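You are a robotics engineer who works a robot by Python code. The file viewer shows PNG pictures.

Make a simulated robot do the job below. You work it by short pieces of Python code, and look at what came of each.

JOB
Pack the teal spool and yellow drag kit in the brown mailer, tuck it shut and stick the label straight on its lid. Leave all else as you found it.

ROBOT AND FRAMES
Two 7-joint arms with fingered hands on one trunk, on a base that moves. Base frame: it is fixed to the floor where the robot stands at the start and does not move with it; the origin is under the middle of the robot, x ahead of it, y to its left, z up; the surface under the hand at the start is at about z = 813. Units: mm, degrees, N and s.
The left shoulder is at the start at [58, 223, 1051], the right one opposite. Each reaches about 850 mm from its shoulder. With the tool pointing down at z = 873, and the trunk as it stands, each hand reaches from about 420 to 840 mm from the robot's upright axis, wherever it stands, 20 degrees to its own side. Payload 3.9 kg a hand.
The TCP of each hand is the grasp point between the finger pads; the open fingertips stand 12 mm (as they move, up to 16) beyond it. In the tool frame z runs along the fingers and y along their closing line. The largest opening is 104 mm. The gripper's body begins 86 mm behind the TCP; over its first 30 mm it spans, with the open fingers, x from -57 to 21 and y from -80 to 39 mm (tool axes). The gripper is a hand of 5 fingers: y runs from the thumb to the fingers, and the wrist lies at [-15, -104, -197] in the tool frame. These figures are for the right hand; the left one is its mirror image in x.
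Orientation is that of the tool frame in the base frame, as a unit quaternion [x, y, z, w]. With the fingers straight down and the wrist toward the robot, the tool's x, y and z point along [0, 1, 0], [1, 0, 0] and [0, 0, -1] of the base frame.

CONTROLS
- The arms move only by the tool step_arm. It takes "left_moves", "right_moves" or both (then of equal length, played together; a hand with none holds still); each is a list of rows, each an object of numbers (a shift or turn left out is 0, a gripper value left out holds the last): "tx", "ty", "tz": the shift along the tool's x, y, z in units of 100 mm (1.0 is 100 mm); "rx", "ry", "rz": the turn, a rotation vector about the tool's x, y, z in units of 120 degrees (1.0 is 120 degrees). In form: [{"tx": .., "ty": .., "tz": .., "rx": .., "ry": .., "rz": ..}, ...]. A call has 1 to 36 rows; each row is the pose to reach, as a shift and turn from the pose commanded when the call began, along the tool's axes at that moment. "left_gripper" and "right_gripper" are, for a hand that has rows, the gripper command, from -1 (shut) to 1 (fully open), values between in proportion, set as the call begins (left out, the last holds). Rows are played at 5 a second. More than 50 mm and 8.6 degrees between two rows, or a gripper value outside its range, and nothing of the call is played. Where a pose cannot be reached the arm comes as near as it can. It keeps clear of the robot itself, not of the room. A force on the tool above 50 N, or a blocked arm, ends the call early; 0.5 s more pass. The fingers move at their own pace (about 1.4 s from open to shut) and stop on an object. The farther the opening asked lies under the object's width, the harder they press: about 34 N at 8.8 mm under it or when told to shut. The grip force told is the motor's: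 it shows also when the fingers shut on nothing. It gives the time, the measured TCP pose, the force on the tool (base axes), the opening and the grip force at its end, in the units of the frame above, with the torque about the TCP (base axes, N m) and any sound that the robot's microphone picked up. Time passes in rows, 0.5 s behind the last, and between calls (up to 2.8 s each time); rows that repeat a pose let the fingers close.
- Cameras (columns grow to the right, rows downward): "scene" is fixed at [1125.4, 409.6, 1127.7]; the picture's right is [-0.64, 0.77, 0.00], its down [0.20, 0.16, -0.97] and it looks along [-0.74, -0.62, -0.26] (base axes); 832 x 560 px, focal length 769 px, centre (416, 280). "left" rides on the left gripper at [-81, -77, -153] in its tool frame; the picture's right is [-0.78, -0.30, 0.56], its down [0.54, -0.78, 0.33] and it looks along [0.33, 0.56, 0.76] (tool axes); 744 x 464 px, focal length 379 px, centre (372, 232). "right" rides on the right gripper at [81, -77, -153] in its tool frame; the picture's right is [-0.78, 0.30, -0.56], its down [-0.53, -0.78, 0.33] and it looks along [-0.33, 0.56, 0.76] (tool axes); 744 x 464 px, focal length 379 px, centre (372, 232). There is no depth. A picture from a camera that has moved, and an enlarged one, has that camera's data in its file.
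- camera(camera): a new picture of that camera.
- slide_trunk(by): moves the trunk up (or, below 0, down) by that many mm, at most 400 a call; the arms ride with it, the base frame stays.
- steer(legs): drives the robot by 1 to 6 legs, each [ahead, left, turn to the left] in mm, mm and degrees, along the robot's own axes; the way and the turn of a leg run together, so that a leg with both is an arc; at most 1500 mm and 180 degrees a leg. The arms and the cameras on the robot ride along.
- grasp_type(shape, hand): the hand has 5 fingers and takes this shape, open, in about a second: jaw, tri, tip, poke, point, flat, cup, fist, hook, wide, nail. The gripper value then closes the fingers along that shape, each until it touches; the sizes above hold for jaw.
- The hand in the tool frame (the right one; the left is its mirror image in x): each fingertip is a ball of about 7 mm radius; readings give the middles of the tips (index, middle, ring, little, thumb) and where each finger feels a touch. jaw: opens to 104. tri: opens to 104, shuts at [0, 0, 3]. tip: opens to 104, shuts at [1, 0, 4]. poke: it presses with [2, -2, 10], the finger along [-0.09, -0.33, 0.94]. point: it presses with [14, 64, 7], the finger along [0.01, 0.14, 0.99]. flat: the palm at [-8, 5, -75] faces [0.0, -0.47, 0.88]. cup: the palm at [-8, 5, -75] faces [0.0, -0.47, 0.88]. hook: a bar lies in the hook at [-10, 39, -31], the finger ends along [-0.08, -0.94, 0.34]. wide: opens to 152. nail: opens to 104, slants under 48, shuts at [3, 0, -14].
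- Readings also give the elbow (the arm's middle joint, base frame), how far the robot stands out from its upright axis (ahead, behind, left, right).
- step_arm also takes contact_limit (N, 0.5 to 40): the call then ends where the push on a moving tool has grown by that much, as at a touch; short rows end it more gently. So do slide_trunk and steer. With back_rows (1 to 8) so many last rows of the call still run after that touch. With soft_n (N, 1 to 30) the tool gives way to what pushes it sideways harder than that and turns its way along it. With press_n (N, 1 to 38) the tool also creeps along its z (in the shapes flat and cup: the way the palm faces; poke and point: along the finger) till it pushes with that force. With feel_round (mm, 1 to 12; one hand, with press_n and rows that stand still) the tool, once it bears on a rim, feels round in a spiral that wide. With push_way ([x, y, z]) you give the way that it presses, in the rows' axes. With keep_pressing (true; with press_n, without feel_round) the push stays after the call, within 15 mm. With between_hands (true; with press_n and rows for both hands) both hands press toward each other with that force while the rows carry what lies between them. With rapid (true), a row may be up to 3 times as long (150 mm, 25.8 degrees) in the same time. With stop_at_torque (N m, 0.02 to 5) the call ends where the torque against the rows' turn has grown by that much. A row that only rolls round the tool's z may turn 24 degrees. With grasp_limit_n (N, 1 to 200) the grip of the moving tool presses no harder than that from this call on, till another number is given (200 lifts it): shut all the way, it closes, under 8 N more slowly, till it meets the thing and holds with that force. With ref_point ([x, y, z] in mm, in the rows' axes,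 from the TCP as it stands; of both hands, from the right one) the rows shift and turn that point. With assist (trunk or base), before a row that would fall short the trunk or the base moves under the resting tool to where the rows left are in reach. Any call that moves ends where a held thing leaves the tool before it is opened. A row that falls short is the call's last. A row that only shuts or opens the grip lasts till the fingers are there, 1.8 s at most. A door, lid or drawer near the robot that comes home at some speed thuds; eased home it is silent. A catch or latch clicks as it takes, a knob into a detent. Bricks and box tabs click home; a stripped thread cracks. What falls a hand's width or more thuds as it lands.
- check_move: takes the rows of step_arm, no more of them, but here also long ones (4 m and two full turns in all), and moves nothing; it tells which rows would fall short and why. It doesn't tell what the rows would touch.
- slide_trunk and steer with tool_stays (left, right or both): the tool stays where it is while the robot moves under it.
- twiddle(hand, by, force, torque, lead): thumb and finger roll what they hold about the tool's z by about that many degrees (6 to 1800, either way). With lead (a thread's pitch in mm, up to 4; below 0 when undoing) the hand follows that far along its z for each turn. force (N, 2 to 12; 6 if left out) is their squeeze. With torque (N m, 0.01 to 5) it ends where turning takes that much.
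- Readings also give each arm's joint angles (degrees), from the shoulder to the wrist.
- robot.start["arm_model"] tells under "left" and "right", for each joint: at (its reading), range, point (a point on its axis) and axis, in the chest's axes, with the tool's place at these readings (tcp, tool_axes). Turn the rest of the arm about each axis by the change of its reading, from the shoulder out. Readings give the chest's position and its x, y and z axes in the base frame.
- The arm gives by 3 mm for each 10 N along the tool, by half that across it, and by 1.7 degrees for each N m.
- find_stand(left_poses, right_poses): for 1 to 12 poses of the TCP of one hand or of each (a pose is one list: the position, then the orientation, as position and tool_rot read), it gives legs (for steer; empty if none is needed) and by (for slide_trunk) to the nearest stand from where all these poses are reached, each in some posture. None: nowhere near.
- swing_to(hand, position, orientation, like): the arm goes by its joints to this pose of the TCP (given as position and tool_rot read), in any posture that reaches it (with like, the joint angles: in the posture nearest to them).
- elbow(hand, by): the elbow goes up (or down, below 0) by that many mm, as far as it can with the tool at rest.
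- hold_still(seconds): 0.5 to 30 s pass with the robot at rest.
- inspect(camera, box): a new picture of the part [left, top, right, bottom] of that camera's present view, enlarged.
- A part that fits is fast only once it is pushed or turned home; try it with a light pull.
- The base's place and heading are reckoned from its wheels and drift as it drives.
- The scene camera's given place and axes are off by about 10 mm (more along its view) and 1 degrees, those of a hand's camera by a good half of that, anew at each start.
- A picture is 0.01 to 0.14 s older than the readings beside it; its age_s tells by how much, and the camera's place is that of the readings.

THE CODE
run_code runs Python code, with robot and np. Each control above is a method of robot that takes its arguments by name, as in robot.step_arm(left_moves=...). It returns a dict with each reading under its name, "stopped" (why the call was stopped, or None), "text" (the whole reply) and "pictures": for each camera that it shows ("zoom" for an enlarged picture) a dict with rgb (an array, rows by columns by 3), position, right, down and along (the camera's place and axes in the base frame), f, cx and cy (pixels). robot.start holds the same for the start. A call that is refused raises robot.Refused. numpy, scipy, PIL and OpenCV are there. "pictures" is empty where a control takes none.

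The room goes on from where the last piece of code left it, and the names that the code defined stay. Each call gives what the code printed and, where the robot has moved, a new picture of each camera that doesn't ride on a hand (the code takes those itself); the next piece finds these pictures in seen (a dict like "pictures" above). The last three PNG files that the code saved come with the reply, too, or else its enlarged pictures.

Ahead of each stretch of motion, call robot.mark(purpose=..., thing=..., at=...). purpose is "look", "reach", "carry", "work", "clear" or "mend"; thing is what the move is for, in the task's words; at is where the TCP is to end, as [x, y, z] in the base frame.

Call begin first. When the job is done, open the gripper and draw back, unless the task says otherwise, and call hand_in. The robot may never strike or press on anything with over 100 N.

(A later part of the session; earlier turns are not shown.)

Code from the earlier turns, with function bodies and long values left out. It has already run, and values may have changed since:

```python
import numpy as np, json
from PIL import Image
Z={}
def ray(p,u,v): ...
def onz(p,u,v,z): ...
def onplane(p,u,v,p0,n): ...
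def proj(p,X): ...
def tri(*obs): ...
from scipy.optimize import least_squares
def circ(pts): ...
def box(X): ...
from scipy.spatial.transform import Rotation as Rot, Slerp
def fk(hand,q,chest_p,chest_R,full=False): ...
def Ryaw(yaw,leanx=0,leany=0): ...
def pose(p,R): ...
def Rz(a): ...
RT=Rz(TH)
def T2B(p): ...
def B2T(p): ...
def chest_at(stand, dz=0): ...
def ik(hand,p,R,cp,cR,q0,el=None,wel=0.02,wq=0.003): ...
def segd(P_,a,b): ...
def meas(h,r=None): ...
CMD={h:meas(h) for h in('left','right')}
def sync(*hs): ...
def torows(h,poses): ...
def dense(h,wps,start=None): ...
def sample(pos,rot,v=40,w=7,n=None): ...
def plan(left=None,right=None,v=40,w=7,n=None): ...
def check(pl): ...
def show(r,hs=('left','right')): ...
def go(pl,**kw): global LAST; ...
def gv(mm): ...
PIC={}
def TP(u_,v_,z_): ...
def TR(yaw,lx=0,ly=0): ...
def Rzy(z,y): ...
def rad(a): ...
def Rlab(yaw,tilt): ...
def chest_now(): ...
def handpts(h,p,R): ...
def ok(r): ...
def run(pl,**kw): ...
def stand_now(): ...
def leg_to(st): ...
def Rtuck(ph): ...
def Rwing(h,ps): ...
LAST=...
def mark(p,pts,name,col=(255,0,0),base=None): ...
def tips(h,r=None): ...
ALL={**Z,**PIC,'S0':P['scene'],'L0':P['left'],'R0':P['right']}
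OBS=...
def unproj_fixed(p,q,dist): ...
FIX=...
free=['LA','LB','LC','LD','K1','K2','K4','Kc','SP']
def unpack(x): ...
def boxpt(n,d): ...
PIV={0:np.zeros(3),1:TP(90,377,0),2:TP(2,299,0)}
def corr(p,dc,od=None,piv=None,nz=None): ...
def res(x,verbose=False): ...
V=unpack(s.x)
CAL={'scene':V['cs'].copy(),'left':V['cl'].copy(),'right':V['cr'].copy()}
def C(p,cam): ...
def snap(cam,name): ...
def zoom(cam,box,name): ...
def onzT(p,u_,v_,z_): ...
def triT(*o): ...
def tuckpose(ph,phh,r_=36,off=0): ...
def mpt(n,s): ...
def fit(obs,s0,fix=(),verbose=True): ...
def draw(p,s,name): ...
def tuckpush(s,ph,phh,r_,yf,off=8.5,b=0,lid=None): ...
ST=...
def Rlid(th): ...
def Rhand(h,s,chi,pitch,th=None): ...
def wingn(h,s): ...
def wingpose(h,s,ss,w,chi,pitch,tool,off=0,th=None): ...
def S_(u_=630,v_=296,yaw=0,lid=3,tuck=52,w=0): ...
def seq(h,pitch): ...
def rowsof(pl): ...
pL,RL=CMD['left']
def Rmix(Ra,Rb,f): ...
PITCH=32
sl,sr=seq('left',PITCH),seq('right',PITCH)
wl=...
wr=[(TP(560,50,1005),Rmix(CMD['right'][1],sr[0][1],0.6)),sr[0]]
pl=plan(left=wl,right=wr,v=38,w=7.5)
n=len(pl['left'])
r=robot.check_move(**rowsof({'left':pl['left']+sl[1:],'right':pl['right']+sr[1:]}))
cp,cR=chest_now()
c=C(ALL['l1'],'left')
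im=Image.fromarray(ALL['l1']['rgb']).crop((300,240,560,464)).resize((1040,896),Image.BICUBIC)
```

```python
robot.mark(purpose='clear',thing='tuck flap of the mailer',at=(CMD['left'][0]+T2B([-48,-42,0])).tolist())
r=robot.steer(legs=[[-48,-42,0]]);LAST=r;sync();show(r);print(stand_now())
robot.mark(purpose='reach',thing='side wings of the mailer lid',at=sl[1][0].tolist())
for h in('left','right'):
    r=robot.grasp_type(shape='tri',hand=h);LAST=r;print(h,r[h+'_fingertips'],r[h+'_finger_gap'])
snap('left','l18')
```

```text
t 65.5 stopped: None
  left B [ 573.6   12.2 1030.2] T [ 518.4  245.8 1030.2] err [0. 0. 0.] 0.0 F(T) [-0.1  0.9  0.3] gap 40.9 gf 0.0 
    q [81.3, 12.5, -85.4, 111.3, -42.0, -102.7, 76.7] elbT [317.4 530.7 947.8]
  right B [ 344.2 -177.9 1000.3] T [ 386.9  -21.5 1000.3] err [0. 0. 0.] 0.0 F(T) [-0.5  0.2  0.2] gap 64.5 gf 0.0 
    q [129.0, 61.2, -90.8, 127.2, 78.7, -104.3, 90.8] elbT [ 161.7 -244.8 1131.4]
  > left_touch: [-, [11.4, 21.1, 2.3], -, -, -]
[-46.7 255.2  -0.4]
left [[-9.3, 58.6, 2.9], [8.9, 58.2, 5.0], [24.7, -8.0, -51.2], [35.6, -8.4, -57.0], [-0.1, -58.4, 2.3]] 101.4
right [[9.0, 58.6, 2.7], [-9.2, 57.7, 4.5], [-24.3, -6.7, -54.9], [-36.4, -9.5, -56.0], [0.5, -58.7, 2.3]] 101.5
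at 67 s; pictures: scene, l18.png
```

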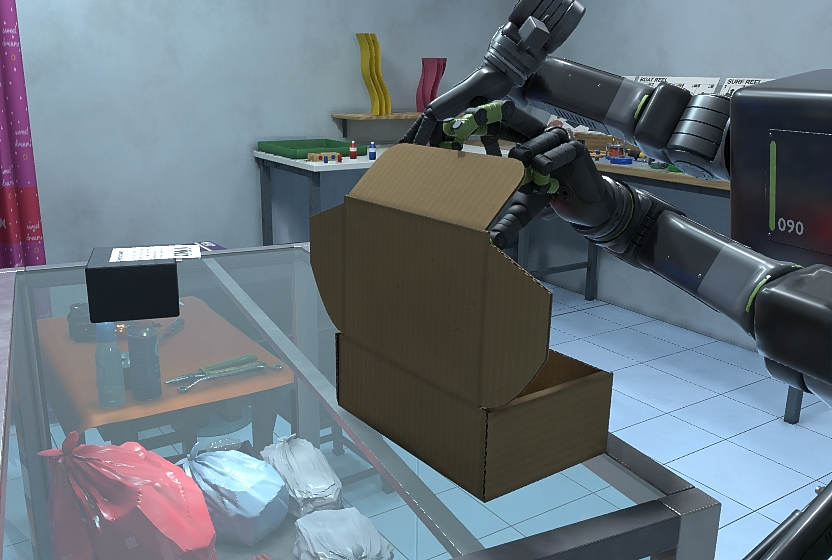

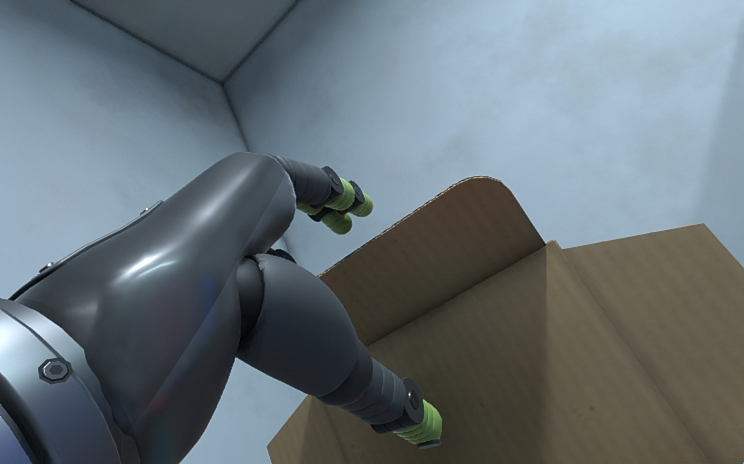

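```python
z=zoom('scene',[280,130,640,510],'s18')
SC=C(seen['scene'],'scene')
ST=fit([(SC,dict(BLb=(485,501),FLb=(606,452),FLt=(612,373),BLt=(487,409),BRb=(338,403),BRt=(336,333),lidL=(489,232),lidR=(345,197),wt=(551,291),wtR=(310,218),wm=(548,351),tkL2=(524,165))),(PIC['l18'],dict(lidR=(554,241),wtR=(704,224),wt=(267,447),tkR2=(499,180)))],ST)
draw(z,ST,'d1');draw(PIC['l18'],ST,'d2')
```

```text
state [591.7 269.1  10.7   1.2  44.1  -0.7  -1.4] rms 2.0 max 5.5
at 67 s; pictures: s18.png, d1.png, d2.png
```

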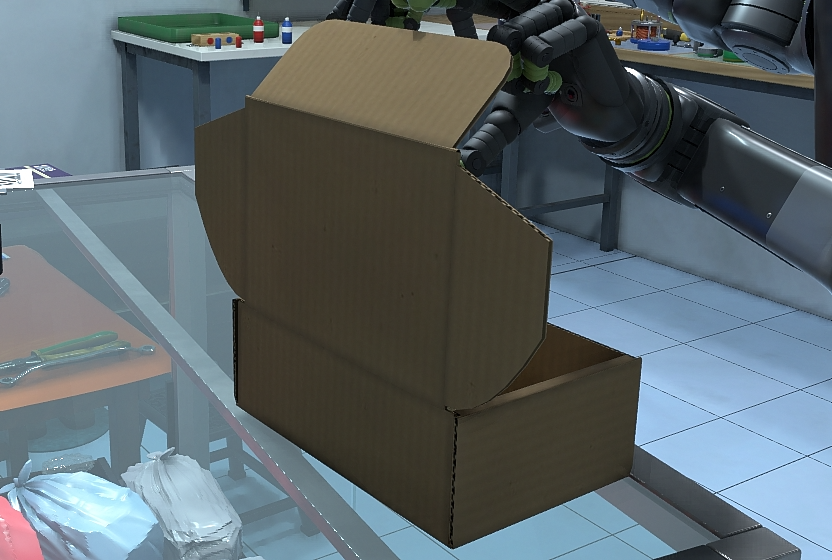

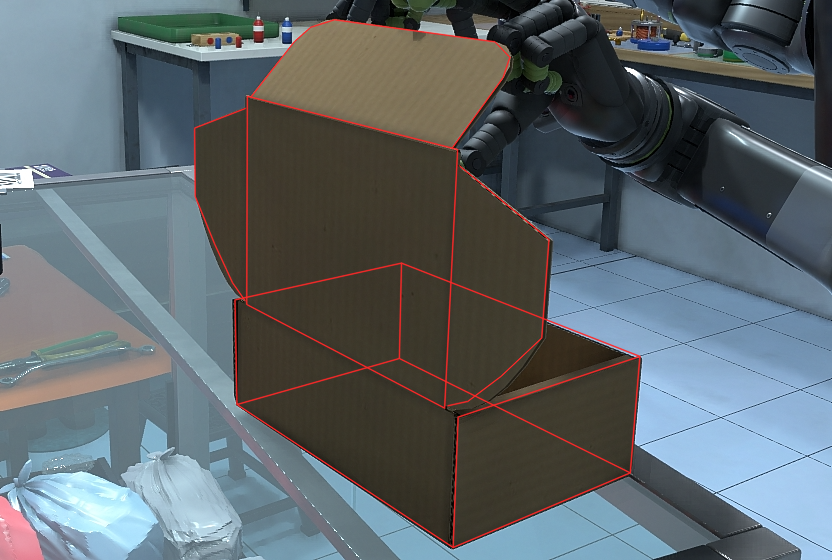

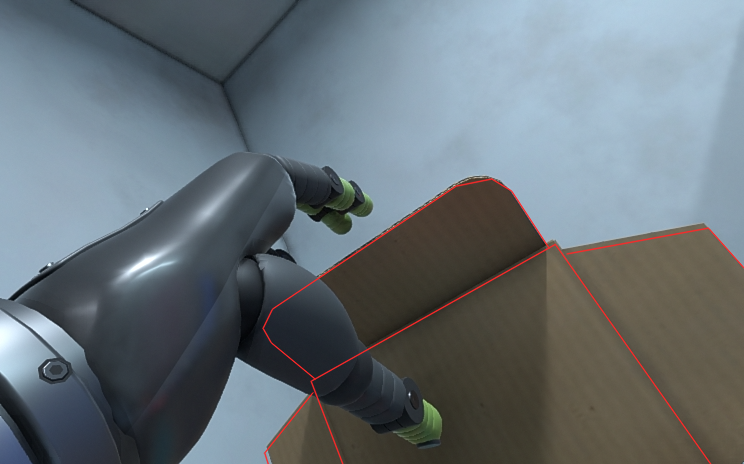

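```python
ST[5:]=0
def S_(u_=606,v_=266,yaw=0,lid=2,tuck=44,w=0): return np.array([u_,v_,yaw,lid,tuck,w,w],float)
def cloud(s,parts=('lid','tuck','wL','wR','box')):
    o=[]
    if 'lid' in parts: o+=[mpt(('lid',a,b),s) for a in np.linspace(0,134,20) for b in np.linspace(-96,96,28)]
    if 'tuck' in parts: o+=[mpt(('tuck',a,b),s) for a in np.linspace(0,65.5,11) for b in np.linspace(-92,92,28) if a<48 or abs(b)<92-(a-46)*.9]
    for k in('wL','wR'):
        if k in parts: o+=[mpt((k,a,w),s) for w in np.linspace(0,62,11) for a in np.linspace(w*w/66,126.3-.355*w,18)]
    if 'box' in parts:
        for z_ in np.linspace(814,887.5,8):
            o+=[mpt(('box',a,b,z_),s) for a in np.linspace(-138.7,0,22) for b in(-108,-99,99,108)]+[mpt(('box',a,b,z_),s) for a in(-138.7,0) for b in np.linspace(-108,108,32)]
    return np.array(o)
def spheres(h,gap,shape='tri'):
    g=gap/2+7;S=[]
    def chain(pts,rs,n=4):
        for a,b,ra,rb in zip(pts,pts[1:],rs,rs[1:]):
            for f in np.linspace(0,1,n): S.append([*(np.array(a)*(1-f)+np.array(b)*f),ra*(1-f)+rb*f])
    for x in((9,-9) if shape=='tri' else (6,-11,-28,-43)):
        dz=-12 if x==-43 else 0
        chain([(x,g,3.5+dz),(x,g*.8+17,-13+dz),(x,g*.55+36,-38+dz*.6),(x,27,-82)],[7,8.5,9.5,11])
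    if shape=='tri':
        for x in(-26,-41): chain([(x+3,-8,-55),(x,-5,-38),(x,20,-36),(x,27,-82)],[7,8,9.5,11])
    chain([(0,-g,2.5),(0,-g*.85-9,-20),(0,-g*.5-24,-58),(-3,-42,-100)],[7,9,13,19])
    for x in(0,-17,-35): chain([(x,20,-90),(x*.7-5,-30,-128)],[22,28])
    chain([(-15,-55,-145),(-15,-104,-197)],[42,52]);S.append([81,-77,-153,28])
    S=np.array(S,float)
    if h=='left': S[:,0]*=-1
    return S
from scipy.spatial import cKDTree
def clear(h,poses,gap,pts,shape='tri'):
    S=spheres(h,gap,shape);T_=cKDTree(pts);o=[]
    for p,R in poses:
        X=(p+S[:,:3]@R.T)@RT;d=T_.query(X)[0]-S[:,3];o.append(int(round(d.min())))
    return o
def seq(h,pitch):
    pin=[0,-2,3.5];idx=[9,20,4]
    return [wingpose(h,ST,96,90,0,pitch,[0,0,3.5]),wingpose(h,ST,92,38,0,pitch,[0,0,3.5]),
      wingpose(h,S_(597,yaw=6,w=25),92,38,30,pitch,pin),wingpose(h,S_(603,yaw=2,w=45),92,38,50,pitch,pin),wingpose(h,S_(w=60),92,38,66,pitch,pin),
      wingpose(h,S_(w=102),99,36,52,pitch,idx,8.5),wingpose(h,S_(w=100,lid=28),99,36,48,pitch,idx,8.5,th=0),wingpose(h,S_(w=98,lid=52),99,36,45,pitch,idx,8.5,th=0)]
sl,sr=seq('left',PITCH),seq('right',PITCH)
pL,RL=CMD['left']
wl=[(TP(492,262,1036),Rmix(RL,sl[0][1],0.08)),(TP(484,370,1028),Rmix(RL,sl[0][1],0.45)),(TP(515,458,1000),Rmix(RL,sl[0][1],0.85)),sl[0]]
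wr=[(TP(530,20,1005),Rmix(CMD['right'][1],sr[0][1],0.6)),sr[0]]
pl=plan(left=wl,right=wr,v=38,w=7.5);print(len(pl['left']),B2T(sl[0][0]),B2T(sr[0][0]))
r=robot.check_move(**rowsof({'left':pl['left']+sl[1:],'right':pl['right']+sr[1:]}));print(r['text'][:400])
cl=cloud(ST)
for h in pl: print(h,clear(h,pl[h],56,cl),clear(h,pl[h][:5],90,cl))
cp,cR=chest_now();q=np.array(LAST['left_joint angles'],float)
for p,R in pl['left'][1::2]:
    q,e,er,pts=ik('left',p,R,cp,cR,q,wq=0.05);print(round(e),q.round().astype(int).tolist(),B2T(pts[3]).round())
```

```text
14 [552.7 456.1 985.3] [623.8  80.9 985.3]
every row is in reach
left fingertips at the last pose, as now bent (base frame): [[647.0, 144.0, 920.0], [643.0, 152.0, 904.0], [561.0, 184.0, 922.0], [556.0, 193.0, 915.0], [533.0, 107.0, 913.0]]
right fingertips at the last pose, as now bent (base frame): [[540.0, -91.0, 921.0], [532.0, -94.0, 905.0], [455.0, -53.0, 922.0], [447.0, -53.0, 914.0], [494.0, 17.0, 914.0]]
left [18, 26, 24, 21, 20, 25, 34, 49, 41, 39, 34, 31, 31, 35] [18, 23, 18, 13, 14]
right [198, 191, 185, 172, 154, 135, 116, 98, 80, 62, 45, 34, 32, 35] [202, 196, 185, 166, 147]
0 [80, 17, -80, 123, -35, -105, 76] [314. 552. 942.]
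0 [76, 28, -68, 133, -19, -100, 81] [289. 612. 933.]
0 [72, 40, -55, 138, 1, -90, 87] [250. 674. 935.]
0 [67, 53, -43, 136, 23, -74, 91] [199. 729. 947.]
0 [63, 63, -37, 127, 44, -57, 88] [151. 763. 964.]
0 [61, 63, -35, 114, 67, -49, 74] [150. 762. 961.]
0 [63, 56, -35, 103, 79, -50, 64] [176. 744. 947.]
at 67 s; pictures: scene
```

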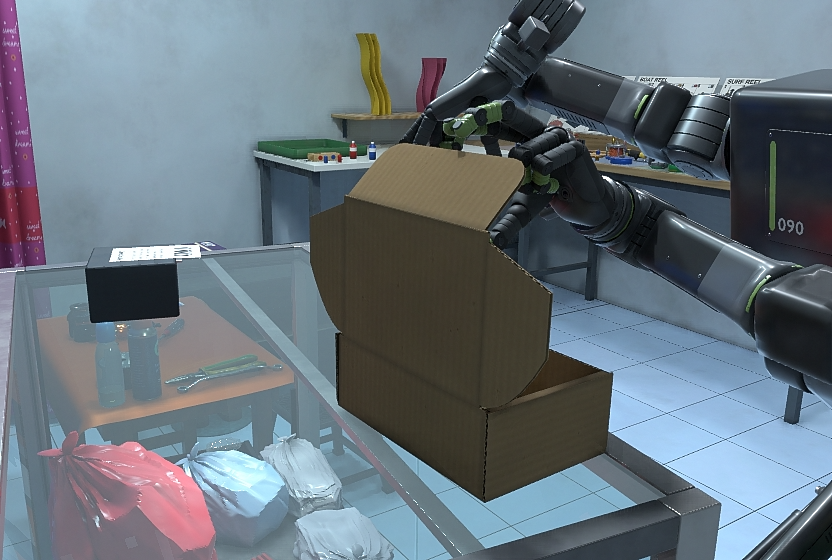

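```python
robot.mark(purpose='reach',thing='side wings of the mailer lid',at=sl[1][0].tolist())
r=run(pl,left_gripper=gv(46),right_gripper=gv(46));print(r['stands out'],r['left_fingertips'],r['right_fingertips'])
snap('left','l19');snap('right','r19')
draw(PIC['l19'],ST,'d1');draw(PIC['r19'],ST,'d2')
```

```text
t 71.4 stopped: None
  left B [691.3 190.7 985.8] T [552.8 456.8 985.8] err [0.3 0.6 0.5] 0.2 F(T) [-0.4  0.1  1.1] gap 45.3 gf 0.0 
    q [57.9, 51.6, -25.4, 103.1, 75.5, -56.5, 62.6] elbT [178.4 728.3 922.4]
  right B [ 602.7 -179.5  984.5] T [623.4  82.8 984.5] err [ 0.4  1.9 -0.8] 0.4 F(T) [ 0.3 -0.6 -0.4] gap 45.6 gf 0.1 
    q [92.3, 43.2, -69.6, 62.9, 126.5, -53.4, 15.0] elbT [ 258.  -180.3 1022.7]
[743.0, 424.0, 554.0, 506.0] [[-8.9, 30.0, 3.9], [8.6, 30.0, 3.8], [25.6, -7.0, -54.6], [36.6, -8.1, -60.7], [0.2, -31.6, 2.9]] [[9.1, 30.0, 4.2], [-9.3, 29.8, 3.7], [-25.0, -7.4, -55.9], [-36.9, -8.1, -61.3], [1.0, -30.9, 3.4]]
at 71 s; pictures: scene, r19.png, d1.png, d2.png
```

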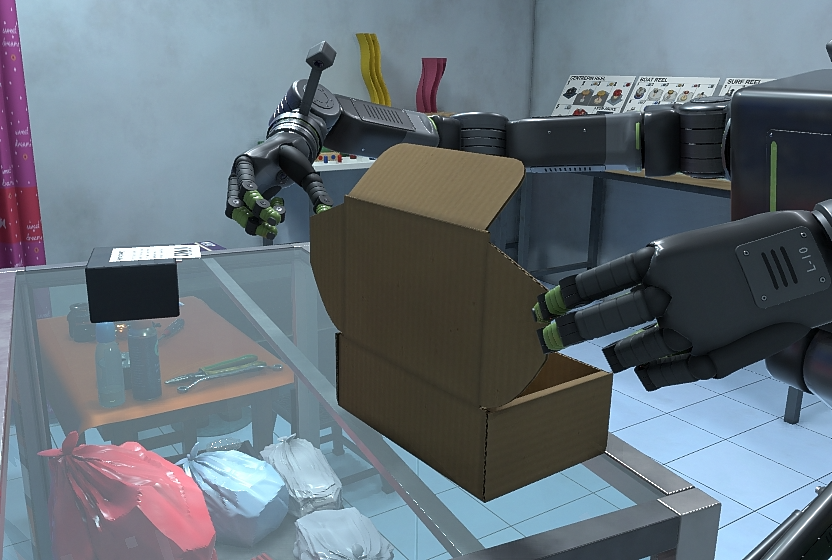

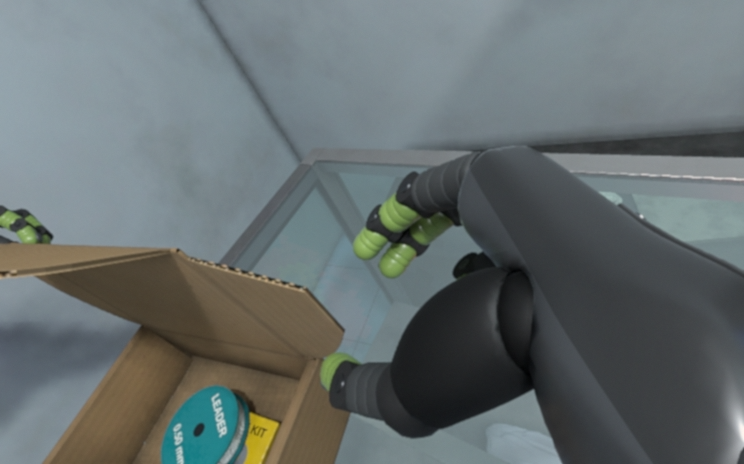

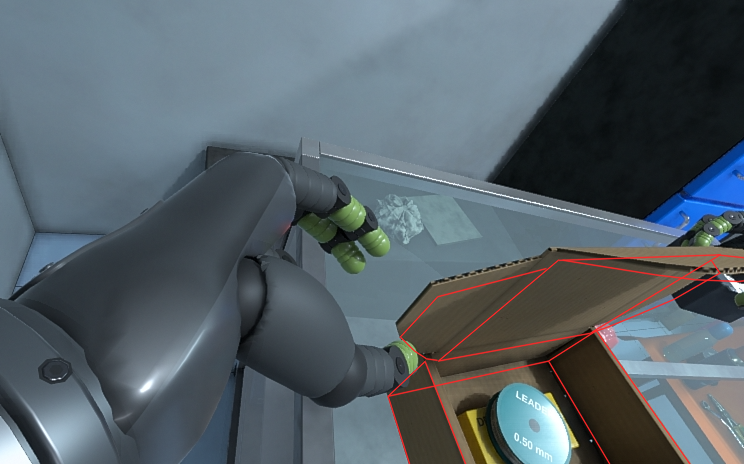

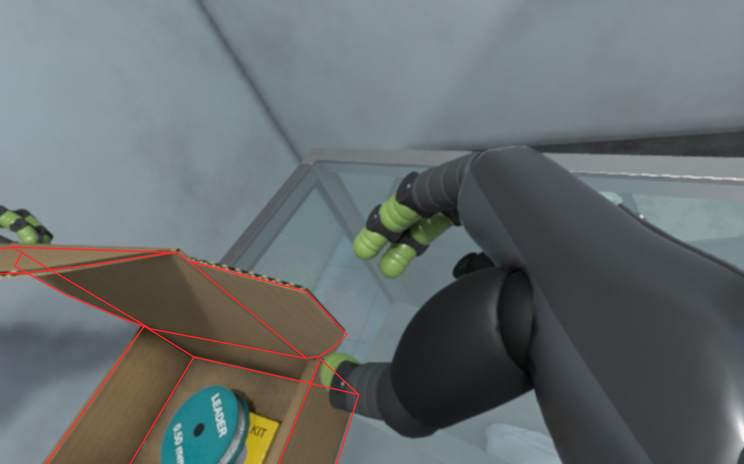

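```python
a=zoom('left',[380,200,744,464],'l19z');b=zoom('right',[0,190,400,464],'r19z')
mark(a,tips('right'),'l19z');mark(b,tips('left'),'r19z');z=zoom('scene',[200,130,680,510],'s19');mark(z,tips('left')+tips('right'),'s19')
```

```text
at 71 s; pictures: l19z.png, r19z.png, s19.png
```

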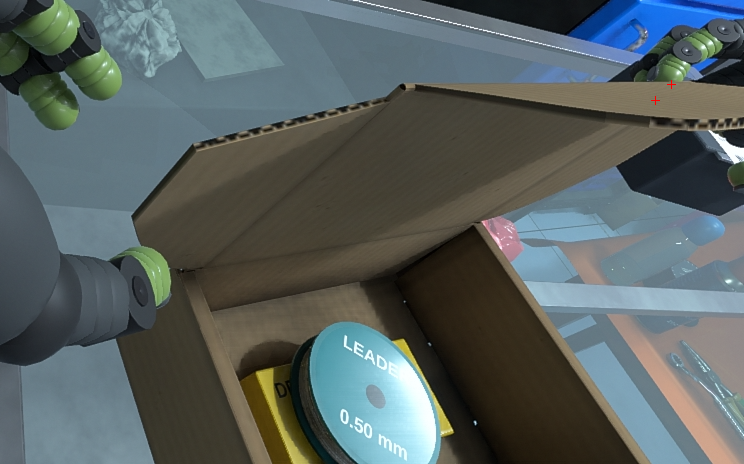

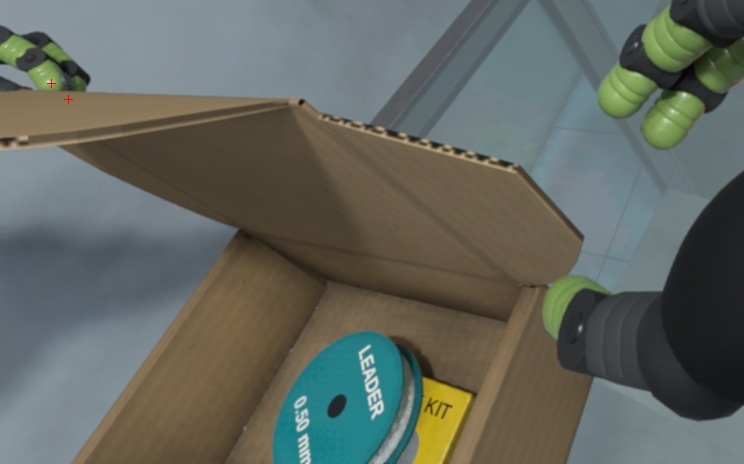

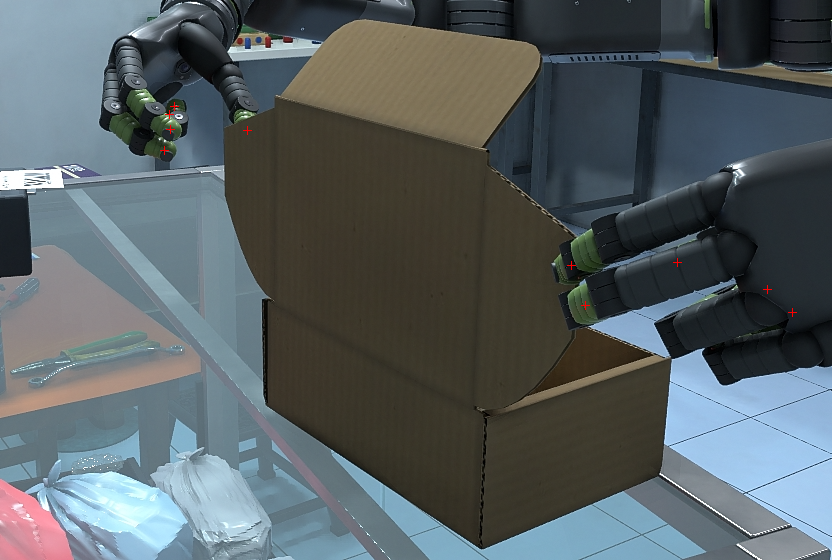

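```python
def uncorr(p,dc):
    Rc=np.c_[p['right'],p['down'],p['along']]@Rot.from_rotvec(rad(dc[3:])).as_matrix().T
    q=dict(p);q.update(position=p['position']-Rc@dc[:3],right=Rc[:,0],down=Rc[:,1],along=Rc[:,2]);return q
for k,c in [('l19z','left'),('r19z','right'),('s19','scene'),('l18','left'),('l13','left'),('l12','left'),('l10','left'),('l11','left')]:
    ALL[k]=uncorr(Z[k] if k in Z else PIC[k],CAL[c])
OBS2=dict(OBS)
OBS2['l19z']=('l',3,'C',dict(wt=(194,148),wm=(133,217),lidL=(405,86),BRt=(479,222),wr=(386,100)))
OBS2['r19z']=('r',3,'C',dict(wtR=(516,167),wmR=(582,239),lidR=(301,102),BRt=(547,286),BLt=(238,231)))
OBS2['s19']=('s',3,'C',dict(BLb=(481,548),FLb=(661,474),FLt=(671,359),BLt=(484,415),BRb=(266,403),BRt=(263,300),lidL=(488,149),lidR=(276,96),wtR=(225,127),wmR=(225,195)))
OBS2['l18']=('l',3,'C',dict(lidR=(554,241),wtR=(704,224),wt=(267,447)))
OBS2['l13']=('l',2,'B',dict(lidR=(592,261),wtR=(719,228),wt=(306,434),wmR=(724,266),BRt=(657,338)))
OBS2['l12']=('l',2,'B',dict(FRt=(464,139),wtR=(216,115),lidR=(160,163)))
OBS2['l10']=('l',2,'B',dict(FRt=(420,92),wtR=(128,87),lidR=(44,130),LD=(205,28)))
del OBS2['l10'][3]['LD']
tl,tr=tips('left'),tips('right')
FIX2=FIX+[('l19z','l',3,3,tr[0],(668,72)),('r19z','r',3,3,tl[0],(54,83)),('l19z','l',3,3,tl[0],(99,79)),('l19z','l',3,3,tl[1],(57,108)),('r19z','r',3,3,tr[0],(619,97)),('r19z','r',3,3,tr[1],(662,129)),
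 ('s19','s',3,3,tr[0],(171,131)),('s19','s',3,3,tr[1],(166,151))]
PIV[3]=TP(-47,255,0)
y0={k:v.copy() for k,v in V.items()};y0['o2']=np.zeros(3);y0['C']=np.array([592,269,10.7])
for k in OBS2:
    if OBS2[k][0]!='s': y0['n_'+k]=np.zeros(3)
keys=list(y0);sz=[len(y0[k]) for k in keys]
def res(x,verbose=False):
    V=unpack(x);out=[]
    def cam(k,c,st): return corr(ALL[k],V['c'+c],V.get('o%d'%st) if c!='s' else None,PIV[st],V.get('n_'+k))
    for k,(c,st,bs,ob) in OBS2.items():
        p=cam(k,c,st);sc=p['f']/(769 if c=='s' else 379)
        for n,q in ob.items():
            X=V[n] if n in free else T2B(np.r_[V[bs][:2],0]+Rz(rad(V[bs][2]))@boxpt(n,V['dims']))
            e=(proj(p,X)-q)/sc/(1.0 if n in free else 1.8);out+=list(e)
            if verbose and np.abs(e).max()>1.5: print('   ',k,n,e)
    for k,c,st,st2,X,q in FIX2:
        p=cam(k,c,st);od=V.get('o%d'%st2)
        if od is not None: X=PIV[st2]+Rz(rad(od[2]))@(X-PIV[st2])+[od[0],od[1],0]
        e=(proj(p,X)-q)/(p['f']/(769 if c=='s' else 379))/(2 if k!='s9f' else 5);out+=list(e)
        if verbose and np.abs(e).max()>1: print('  fix',k,e)
    out+=list(V['cs']/[8,8,15,1,1,1])+list(V['cl']/[4,4,8,.6,.6,.6])+list(V['cr']/[4,4,8,.6,.6,.6])+list(V['o0']/[8,8,.6])+list(V['o1']/[5,5,.4])+list(V['o2']/[2,2,.2])
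    for k in keys:
        if k.startswith('n_'): out+=list(V[k]/0.2)
    out+=[(V['dims'][3]-813)/1.5,(V['SP'][2]-832)/1.5,(V['K1'][2]-V['K2'][2])*2,(V['K1'][2]-V['K4'][2])*2,(V['K1'][2]-V['Kc'][2])*2,V['LA'][2]-V['LB'][2],V['LC'][2]-V['LD'][2]]
    return np.array(out)
s=least_squares(res,np.concatenate([y0[k] for k in keys]),loss='soft_l1');V2=unpack(s.x);res(s.x,True)
np.set_printoptions(precision=2)
for k in keys: print(k,B2T(V2[k]) if k in free else V2[k])
np.set_printoptions(precision=1);print(s.cost,len(s.fun))
```

```text
zleft notch [ 1.7 -0.3]
    l1z FLt [0.3 2. ]
    r3z FRt [2.  0.9]
    l19z wm [0.1 1.5]
    r19z BRt [-2.8  0.3]
    s19 lidL [-1.9  0.5]
    l12 wtR [-1.7 -0.4]
  fix r9f [-1.4  0.5]
  fix L0 [ 0.4 -1.3]
  fix L0 [ 1.2 -0.9]
  fix L0 [ 1.6 -0.7]
  fix l19z [-0.2  1.2]
cs [ 2.1  -8.23 12.01 -0.45  0.15 -0.7 ]
cl [-0.28  3.61 -3.87  0.87 -0.36 -0.28]
cr [ 2.5   1.35 11.9   0.05 -0.05 -0.12]
o0 [-2.56 -1.32 -0.03]
o1 [1.45 0.27 0.06]
A [610.81 291.3   -0.22]
B [614.24 291.32  -0.1 ]
dims [108.37 139.56  73.61 814.28  11.65  96.3  134.53 160.14 104.79  58.98
 127.01  -1.29]
LA [ 783.7  -213.32  889.02]
LB [ 772.5  -288.4   889.12]
LC [ 659.76 -271.07  888.36]
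LD [ 671.16 -195.86  888.28]
K1 [624.98 -31.97 833.65]
K2 [714.27 -93.67 833.6 ]
K4 [597.51 -71.99 833.56]
Kc [651.77 -89.29 833.6 ]
SP [789.44 311.18 831.17]
n_zleft [ 0.07 -0.23 -0.04]
n_z3 [ 0.05 -0.14 -0.04]
n_l1z [-0.02  0.02 -0.01]
n_r3z [-0.11  0.12 -0.07]
n_l9z [ 0.05 -0.   -0.01]
n_r9z [-0.03 -0.1  -0.02]
n_r6z [0.02 0.04 0.03]
n_zr [0.05 0.21 0.01]
n_r1z [ 0.01 -0.03 -0.02]
n_l6z [ 0.12  0.07 -0.02]
n_l7 [-0.09 -0.03  0.02]
o2 [-0.21  0.53  0.03]
C [591.52 270.25  10.45]
n_l19z [-0.46  0.12  0.01]
n_r19z [0.13 0.09 0.03]
n_l18 [-0.06 -0.11  0.02]
n_l13 [-0.18  0.01  0.12]
n_l12 [ 0.08 -0.15 -0.01]
n_l10 [-0.09  0.01 -0.08]
42.62893408008048 351
at 71 s; pictures: none, as the robot has not moved
```

```python
CAL={'scene':V2['cs'].copy(),'left':V2['cl'].copy(),'right':V2['cr'].copy()}
ST[:3]=[592,270.3,10.45];ST[3]=1
sl,sr=seq('left',PITCH),seq('right',PITCH)
r=run(plan(left=[sl[1]],right=[sr[1]],v=22))
r=go({'left':[CMD['left']],'right':[CMD['right']]},left_gripper=-1,right_gripper=-1,grasp_limit_n=16);print(r['left_fingertips'],r['right_fingertips'])
snap('left','l20');snap('right','r20')
```

```text
t 72.7 stopped: None
  left B [681.1 138.7 980.4] T [564.7 405.2 980.4] err [ 0.5 -1.5 -0.9] 0.1 F(T) [-0.7 -0.1 -0.4] gap 45.3 gf 0.0 
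    q [61.2, 44.9, -29.8, 103.3, 67.4, -57.5, 68.4] elbT [209.8 703.7 914.4]
  right B [ 615.  -130.8  982.9] T [614.7 132.3 982.9] err [ 0.2 -1.   1.6] 0.1 F(T) [ 0.   0.  -0.1] gap 45.6 gf 0.0 
    q [93.5, 42.3, -73.9, 70.8, 123.5, -45.8, 22.4] elbT [ 263.8 -176.2 1025.2]
t 75.1 stopped: None
  left B [681.3 138.7 980.2] T [564.9 405.3 980.2] err [ 0.7 -1.5 -1.1] 0.1 F(T) [ 0.7 -0.9 -0.8] gap 0.0 gf 15.8 
    q [61.1, 44.9, -29.8, 103.3, 67.3, -57.4, 68.4] elbT [209.8 703.7 914.4]
  right B [ 615.1 -130.5  982.7] T [614.7 132.6 982.7] err [ 0.3 -0.7  1.4] 0.2 F(T) [-0.3  2.1 -0.8] gap 0.2 gf 16.1 
    q [93.5, 42.3, -73.9, 70.9, 123.6, -45.8, 22.4] elbT [ 260.7 -174.1 1025.6]
  > left_mean force: [-0.02, -0.03, 0.01]
  > left_touch: [[-7.5, -0.9, 4.1], [8.2, -1.9, 4.4], -, -, [-0.2, -3.7, 2.0]]
  > right_mean force: [-0.1, 0.09, 0.02]
  > right_touch: [[8.0, 1.0, 2.8], [-10.0, 1.4, 5.4], -, -, [0.1, -2.1, 3.5]]
[[-9.2, 3.5, 4.3], [8.1, 3.9, 3.3], [24.5, -6.8, -60.0], [36.5, -8.4, -65.9], [-0.1, -9.1, 2.4]] [[8.0, 6.1, 3.1], [-9.1, 6.0, 4.0], [-24.8, -7.3, -56.5], [-35.1, -8.6, -64.0], [-0.3, -7.5, 3.7]]
at 75 s; pictures: scene, l20.png, r20.png
```

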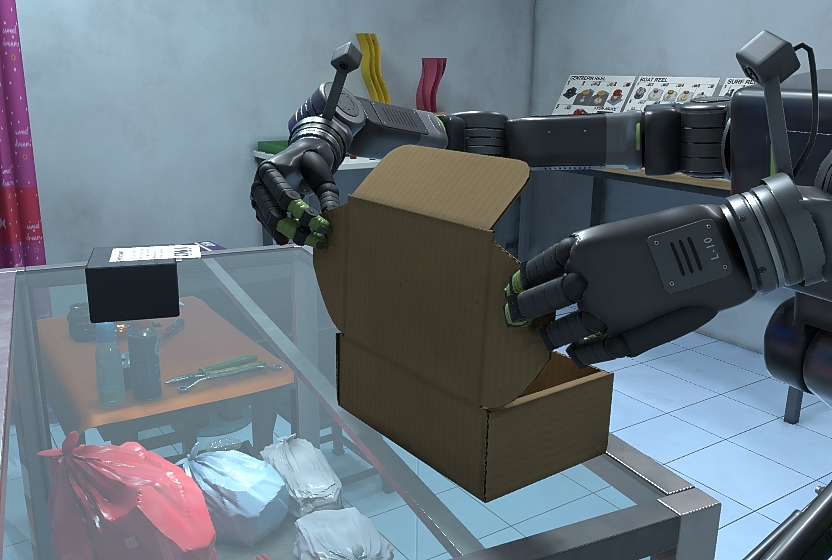

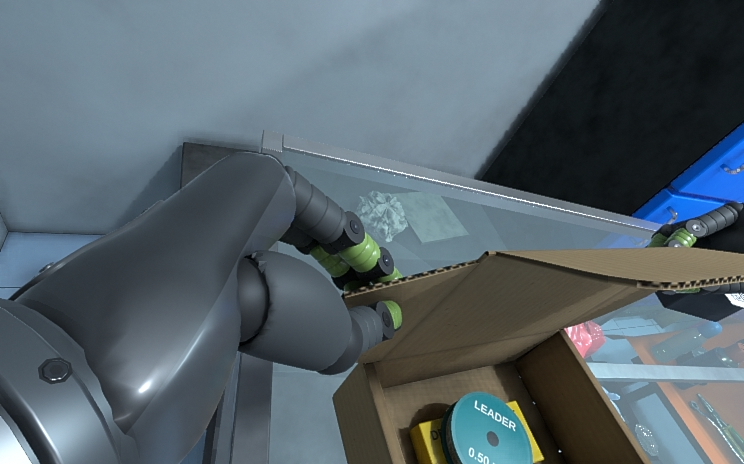

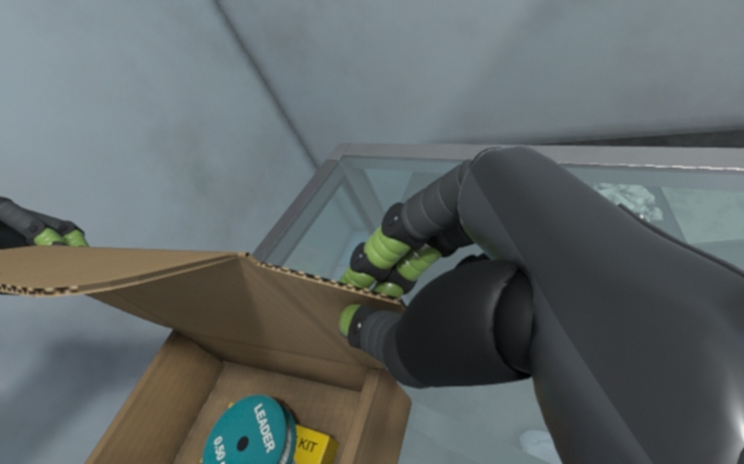

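```python
ST[3]=2.3
PIN={'left':[0,-2.8,3.5],'right':[0,-0.7,3.5]}
def wingcoords(h,X,s):
    k='wL' if h=='left' else 'wR';O=mpt((k,0,0),s);e=mpt((k,1,0),s)-O;d=mpt((k,0,1),s)-O;n=wingn(h,s);return (X-O)@e,(X-O)@d,(X-O)@n
WC={}
for h in PIN:
    p,R=CMD[h];WC[h]=wingcoords(h,B2T(p+R@np.array(PIN[h])),ST);print(h,np.array(WC[h]))
def fold1(h,f):
    s=S_(*(ST[:3]+(np.array([606,266,0])-ST[:3])*f),lid=2.3,w=62*f)
    return wingpose(h,s,WC[h][0],WC[h][1],66*f,PITCH,PIN[h],0)
pl=plan(left=[fold1('left',f) for f in np.linspace(.1,1,10)],right=[fold1('right',f) for f in np.linspace(.1,1,10)],v=10,w=5)
robot.mark(purpose='work',thing='side wings of the mailer lid',at=pl['left'][-1][0].tolist())
r=run(pl)
snap('left','l21');snap('right','r21');zoom('scene',[230,130,710,520],'s21')
```

```text
left [92.  38.  -0.7]
right [92.  38.   1.4]
t 79.0 stopped: None
  left B [675.2 123.7 980.8] T [565.5 389.1 980.8] err [1.3 3.3 0.9] 0.2 F(T) [0.1 3.2 1.6] gap 0.0 gf 16.3 
    q [63.9, 22.2, -43.5, 117.0, -4.1, -104.8, 123.4] elbT [272.2 586.8 880.6]
  right B [574.3 -96.5 983.4] T [563.5 146.9 983.4] err [-1.7 -0.8  3.6] 0.9 F(T) [-1.7 -3.6  3.2] gap 0.2 gf 16.2 
    q [99.7, 31.7, -86.8, 114.9, 23.2, -100.8, 161.6] elbT [ 296.8 -124.  1050.2]
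  > left_touch: [[-8.1, -1.2, 3.6], [11.2, 1.3, 2.7], -, -, [0.0, -4.1, 2.5]]
  > right_touch: [[6.5, 1.2, 3.3], [-12.2, 2.4, 3.6], -, -, [-0.8, -1.1, 3.4]]
at 79 s; pictures: scene, l21.png, r21.png, s21.png
```

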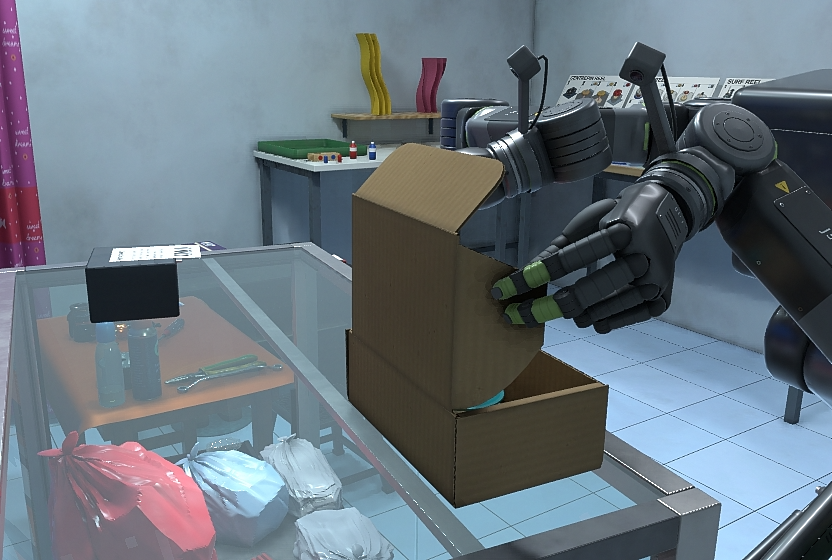

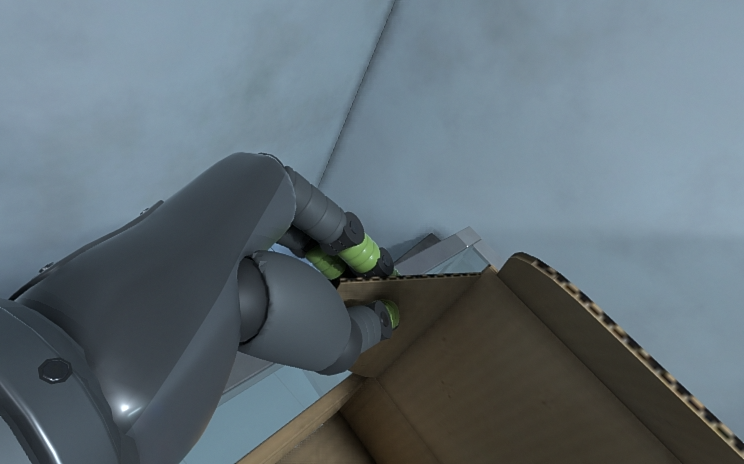

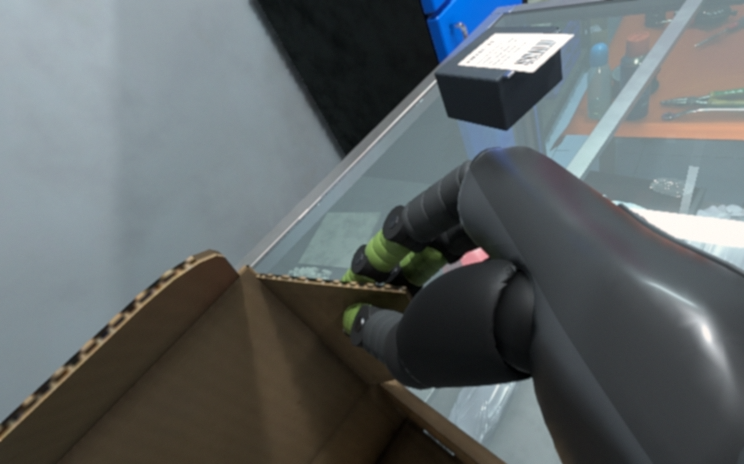

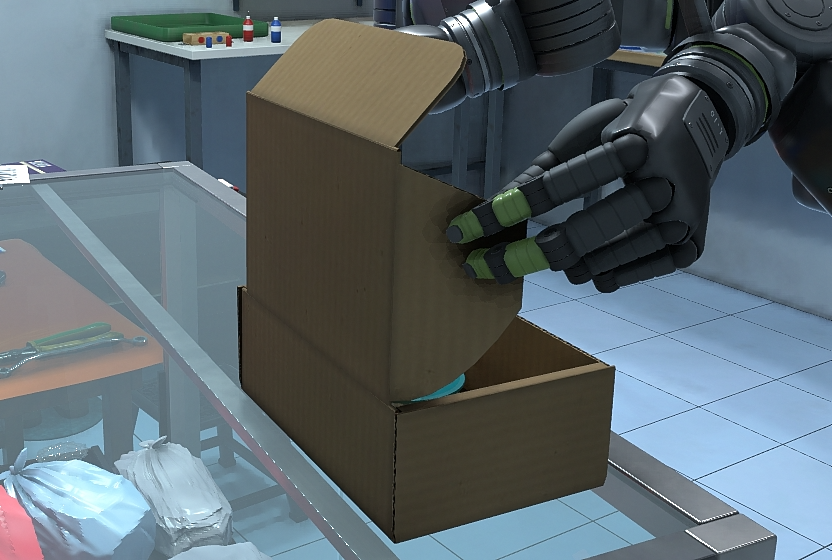

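```python
s21=Z['s21']
ST=fit([(s21,dict(BLb=(395,542),FLb=(604,486),FLt=(615,367),BLt=(397,409),BRb=(241,387),BRt=(238,288),lidL=(400,149),lidR=(248,92),wm=(522,308),tkL2=(463,52))),(PIC['l21'],dict(lidL=(490,265),wt=(338,281),BLt=(352,375))),(PIC['r21'],dict(lidR=(248,266),wtR=(409,291)))],[606,266,0,2,44,60,60])
draw(s21,ST,'d1');draw(PIC['l21'],ST,'d2');draw(PIC['r21'],ST,'d3')
for h in('left','right'):
    print(h,LAST[h+'_fingertips'],[np.array(wingcoords(h,B2T(x),ST)) for x in np.array(tips(h))[[0,1,4]]])
```

```text
state [596.8 265.9   1.3   0.3  40.9  48.9  58.7] rms 2.3 max 9.6
left [[-7.9, 2.9, 4.0], [11.1, 5.0, 4.5], [25.4, -4.0, -65.7], [36.7, -5.9, -70.8], [1.3, -8.3, 0.9]] [array([98.3, 30.7,  6.8]), array([81.6, 40.1,  6.5]), array([91.8, 34.6, -5.9])]
right [[8.0, 5.5, 3.3], [-12.1, 6.1, 5.5], [-24.7, -3.9, -65.7], [-36.7, -5.2, -70.9], [-0.5, -6.3, 1.3]] [array([101.5,  33.7,   5.9]), array([83. , 41.7,  5.7]), array([94.9, 37.7, -6.5])]
at 79 s; pictures: d1.png, d2.png, d3.png
```

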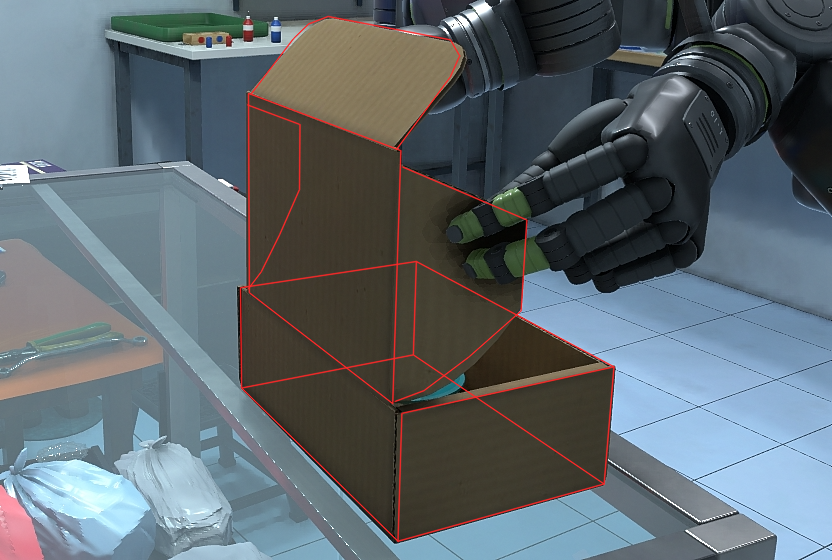

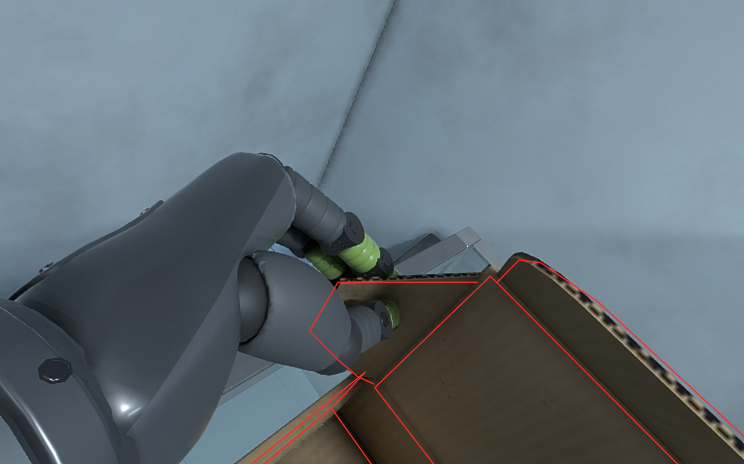

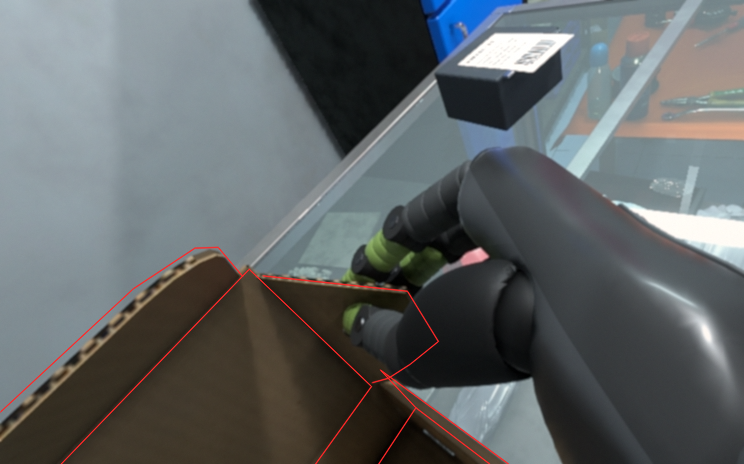

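```python
def S_(u_=600,v_=266,yaw=1,lid=1,tuck=43,w=0): return np.array([u_,v_,yaw,lid,tuck,w,w],float)
a={'left':wingpose('left',S_(w=84),91,35,66,PITCH,[0,-2.5,3],0,th=2.3),'right':wingpose('right',S_(w=84),92.5,37,66,PITCH,[0,-0.5,3],0,th=2.3)}
for h in a: print(B2T(CMD[h][0]),B2T(a[h][0]))
IDX=[9,19.5,4]
WI={'left':(98,29),'right':(99.5,31)}
b={h:[wingpose(h,S_(w=w_),WI[h][0],WI[h][1]-dw,chi,PITCH,IDX,off,th=2.3) for w_,dw,chi,off in[(84,0,66,11),(88,0,65,6),(94,1,63,5),(100,2,61,5),(106,3,59,5),(108,3.5,58,5)]] for h in a}
for h in a: print([B2T(x[0]) for x in b[h]])
r=run(plan(left=[a['left']],right=[a['right']],v=7))
if r and not r['stopped']:
    r=run(b,left_gripper=gv(24),right_gripper=gv(24))
    snap('left','l22');snap('right','r22');zoom('scene',[230,130,710,520],'s22')
```

```text
[565.6 385.6 979.9] [558.9 370.3 979.4]
[564.8 148.3 979.8] [559.7 161.9 980.8]
[array([552.3, 362.7, 978.9]), array([551. , 355.9, 978.8]), array([551.1, 352.5, 978.8]), array([551.5, 350.3, 978.8]), array([552.2, 348.3, 978.8]), array([552.5, 347.8, 978.8])]
[array([553.6, 167.5, 980.3]), array([552.2, 174.3, 980.3]), array([552.1, 177.9, 980.3]), array([552.5, 180.4, 980.3]), array([553.1, 182.6, 980.3]), array([553.5, 183.1, 980.3])]
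t 80.5 stopped: None
  left B [662.3 112.3 979.7] T [558.4 373.4 979.7] err [0.8 3.1 0.3] 0.4 F(T) [-0.3  4.  -0.2] gap 0.0 gf 16.0 
    q [65.1, 20.0, -46.3, 116.7, -6.2, -107.7, 125.3] elbT [276.9 572.  880.3]
  right B [577.5 -83.4 984. ] T [561.1 160.2 984. ] err [ 0.5 -2.2  3.2] 0.8 F(T) [ 0.9 -3.2 -0.2] gap 0.2 gf 16.1 
    q [100.4, 30.1, -87.4, 114.9, 23.9, -101.4, 162.6] elbT [ 299.5 -117.6 1053.9]
  > left_touch: [[-8.5, 0.5, 5.3], [3.5, -0.9, 7.8], -, -, [-0.5, -4.5, 1.8]]
  > right_touch: [[8.2, 1.5, 4.7], [-11.2, 0.2, 5.3], -, -, [1.0, -2.4, 1.7]]
t 82.5 stopped: None
  left B [647.2  93.1 979. ] T [552.5 349.7 979. ] err [0.7 1.8 0.2] 0.3 F(T) [-1.2  3.   1. ] gap 26.4 gf 0.0 
    q [63.8, 20.5, -45.5, 119.0, -2.3, -102.7, 122.1] elbT [273.6 579.9 876. ]
  right B [580.4 -57.7 981.2] T [553.2 184.8 981.2] err [0.4 1.6 0.9] 0.3 F(T) [ 0.1 -2.6 -0.2] gap 28.1 gf 0.1 
    q [100.7, 31.2, -87.8, 116.8, 24.4, -94.6, 159.5] elbT [ 301.5 -121.5 1054.6]
  > left_touch: [[-11.1, 19.2, 7.9], -, -, -, -]
  > right_touch: [[12.8, 23.0, 9.6], -, -, -, -]
at 84 s; pictures: scene, l22.png, r22.png, s22.png
```

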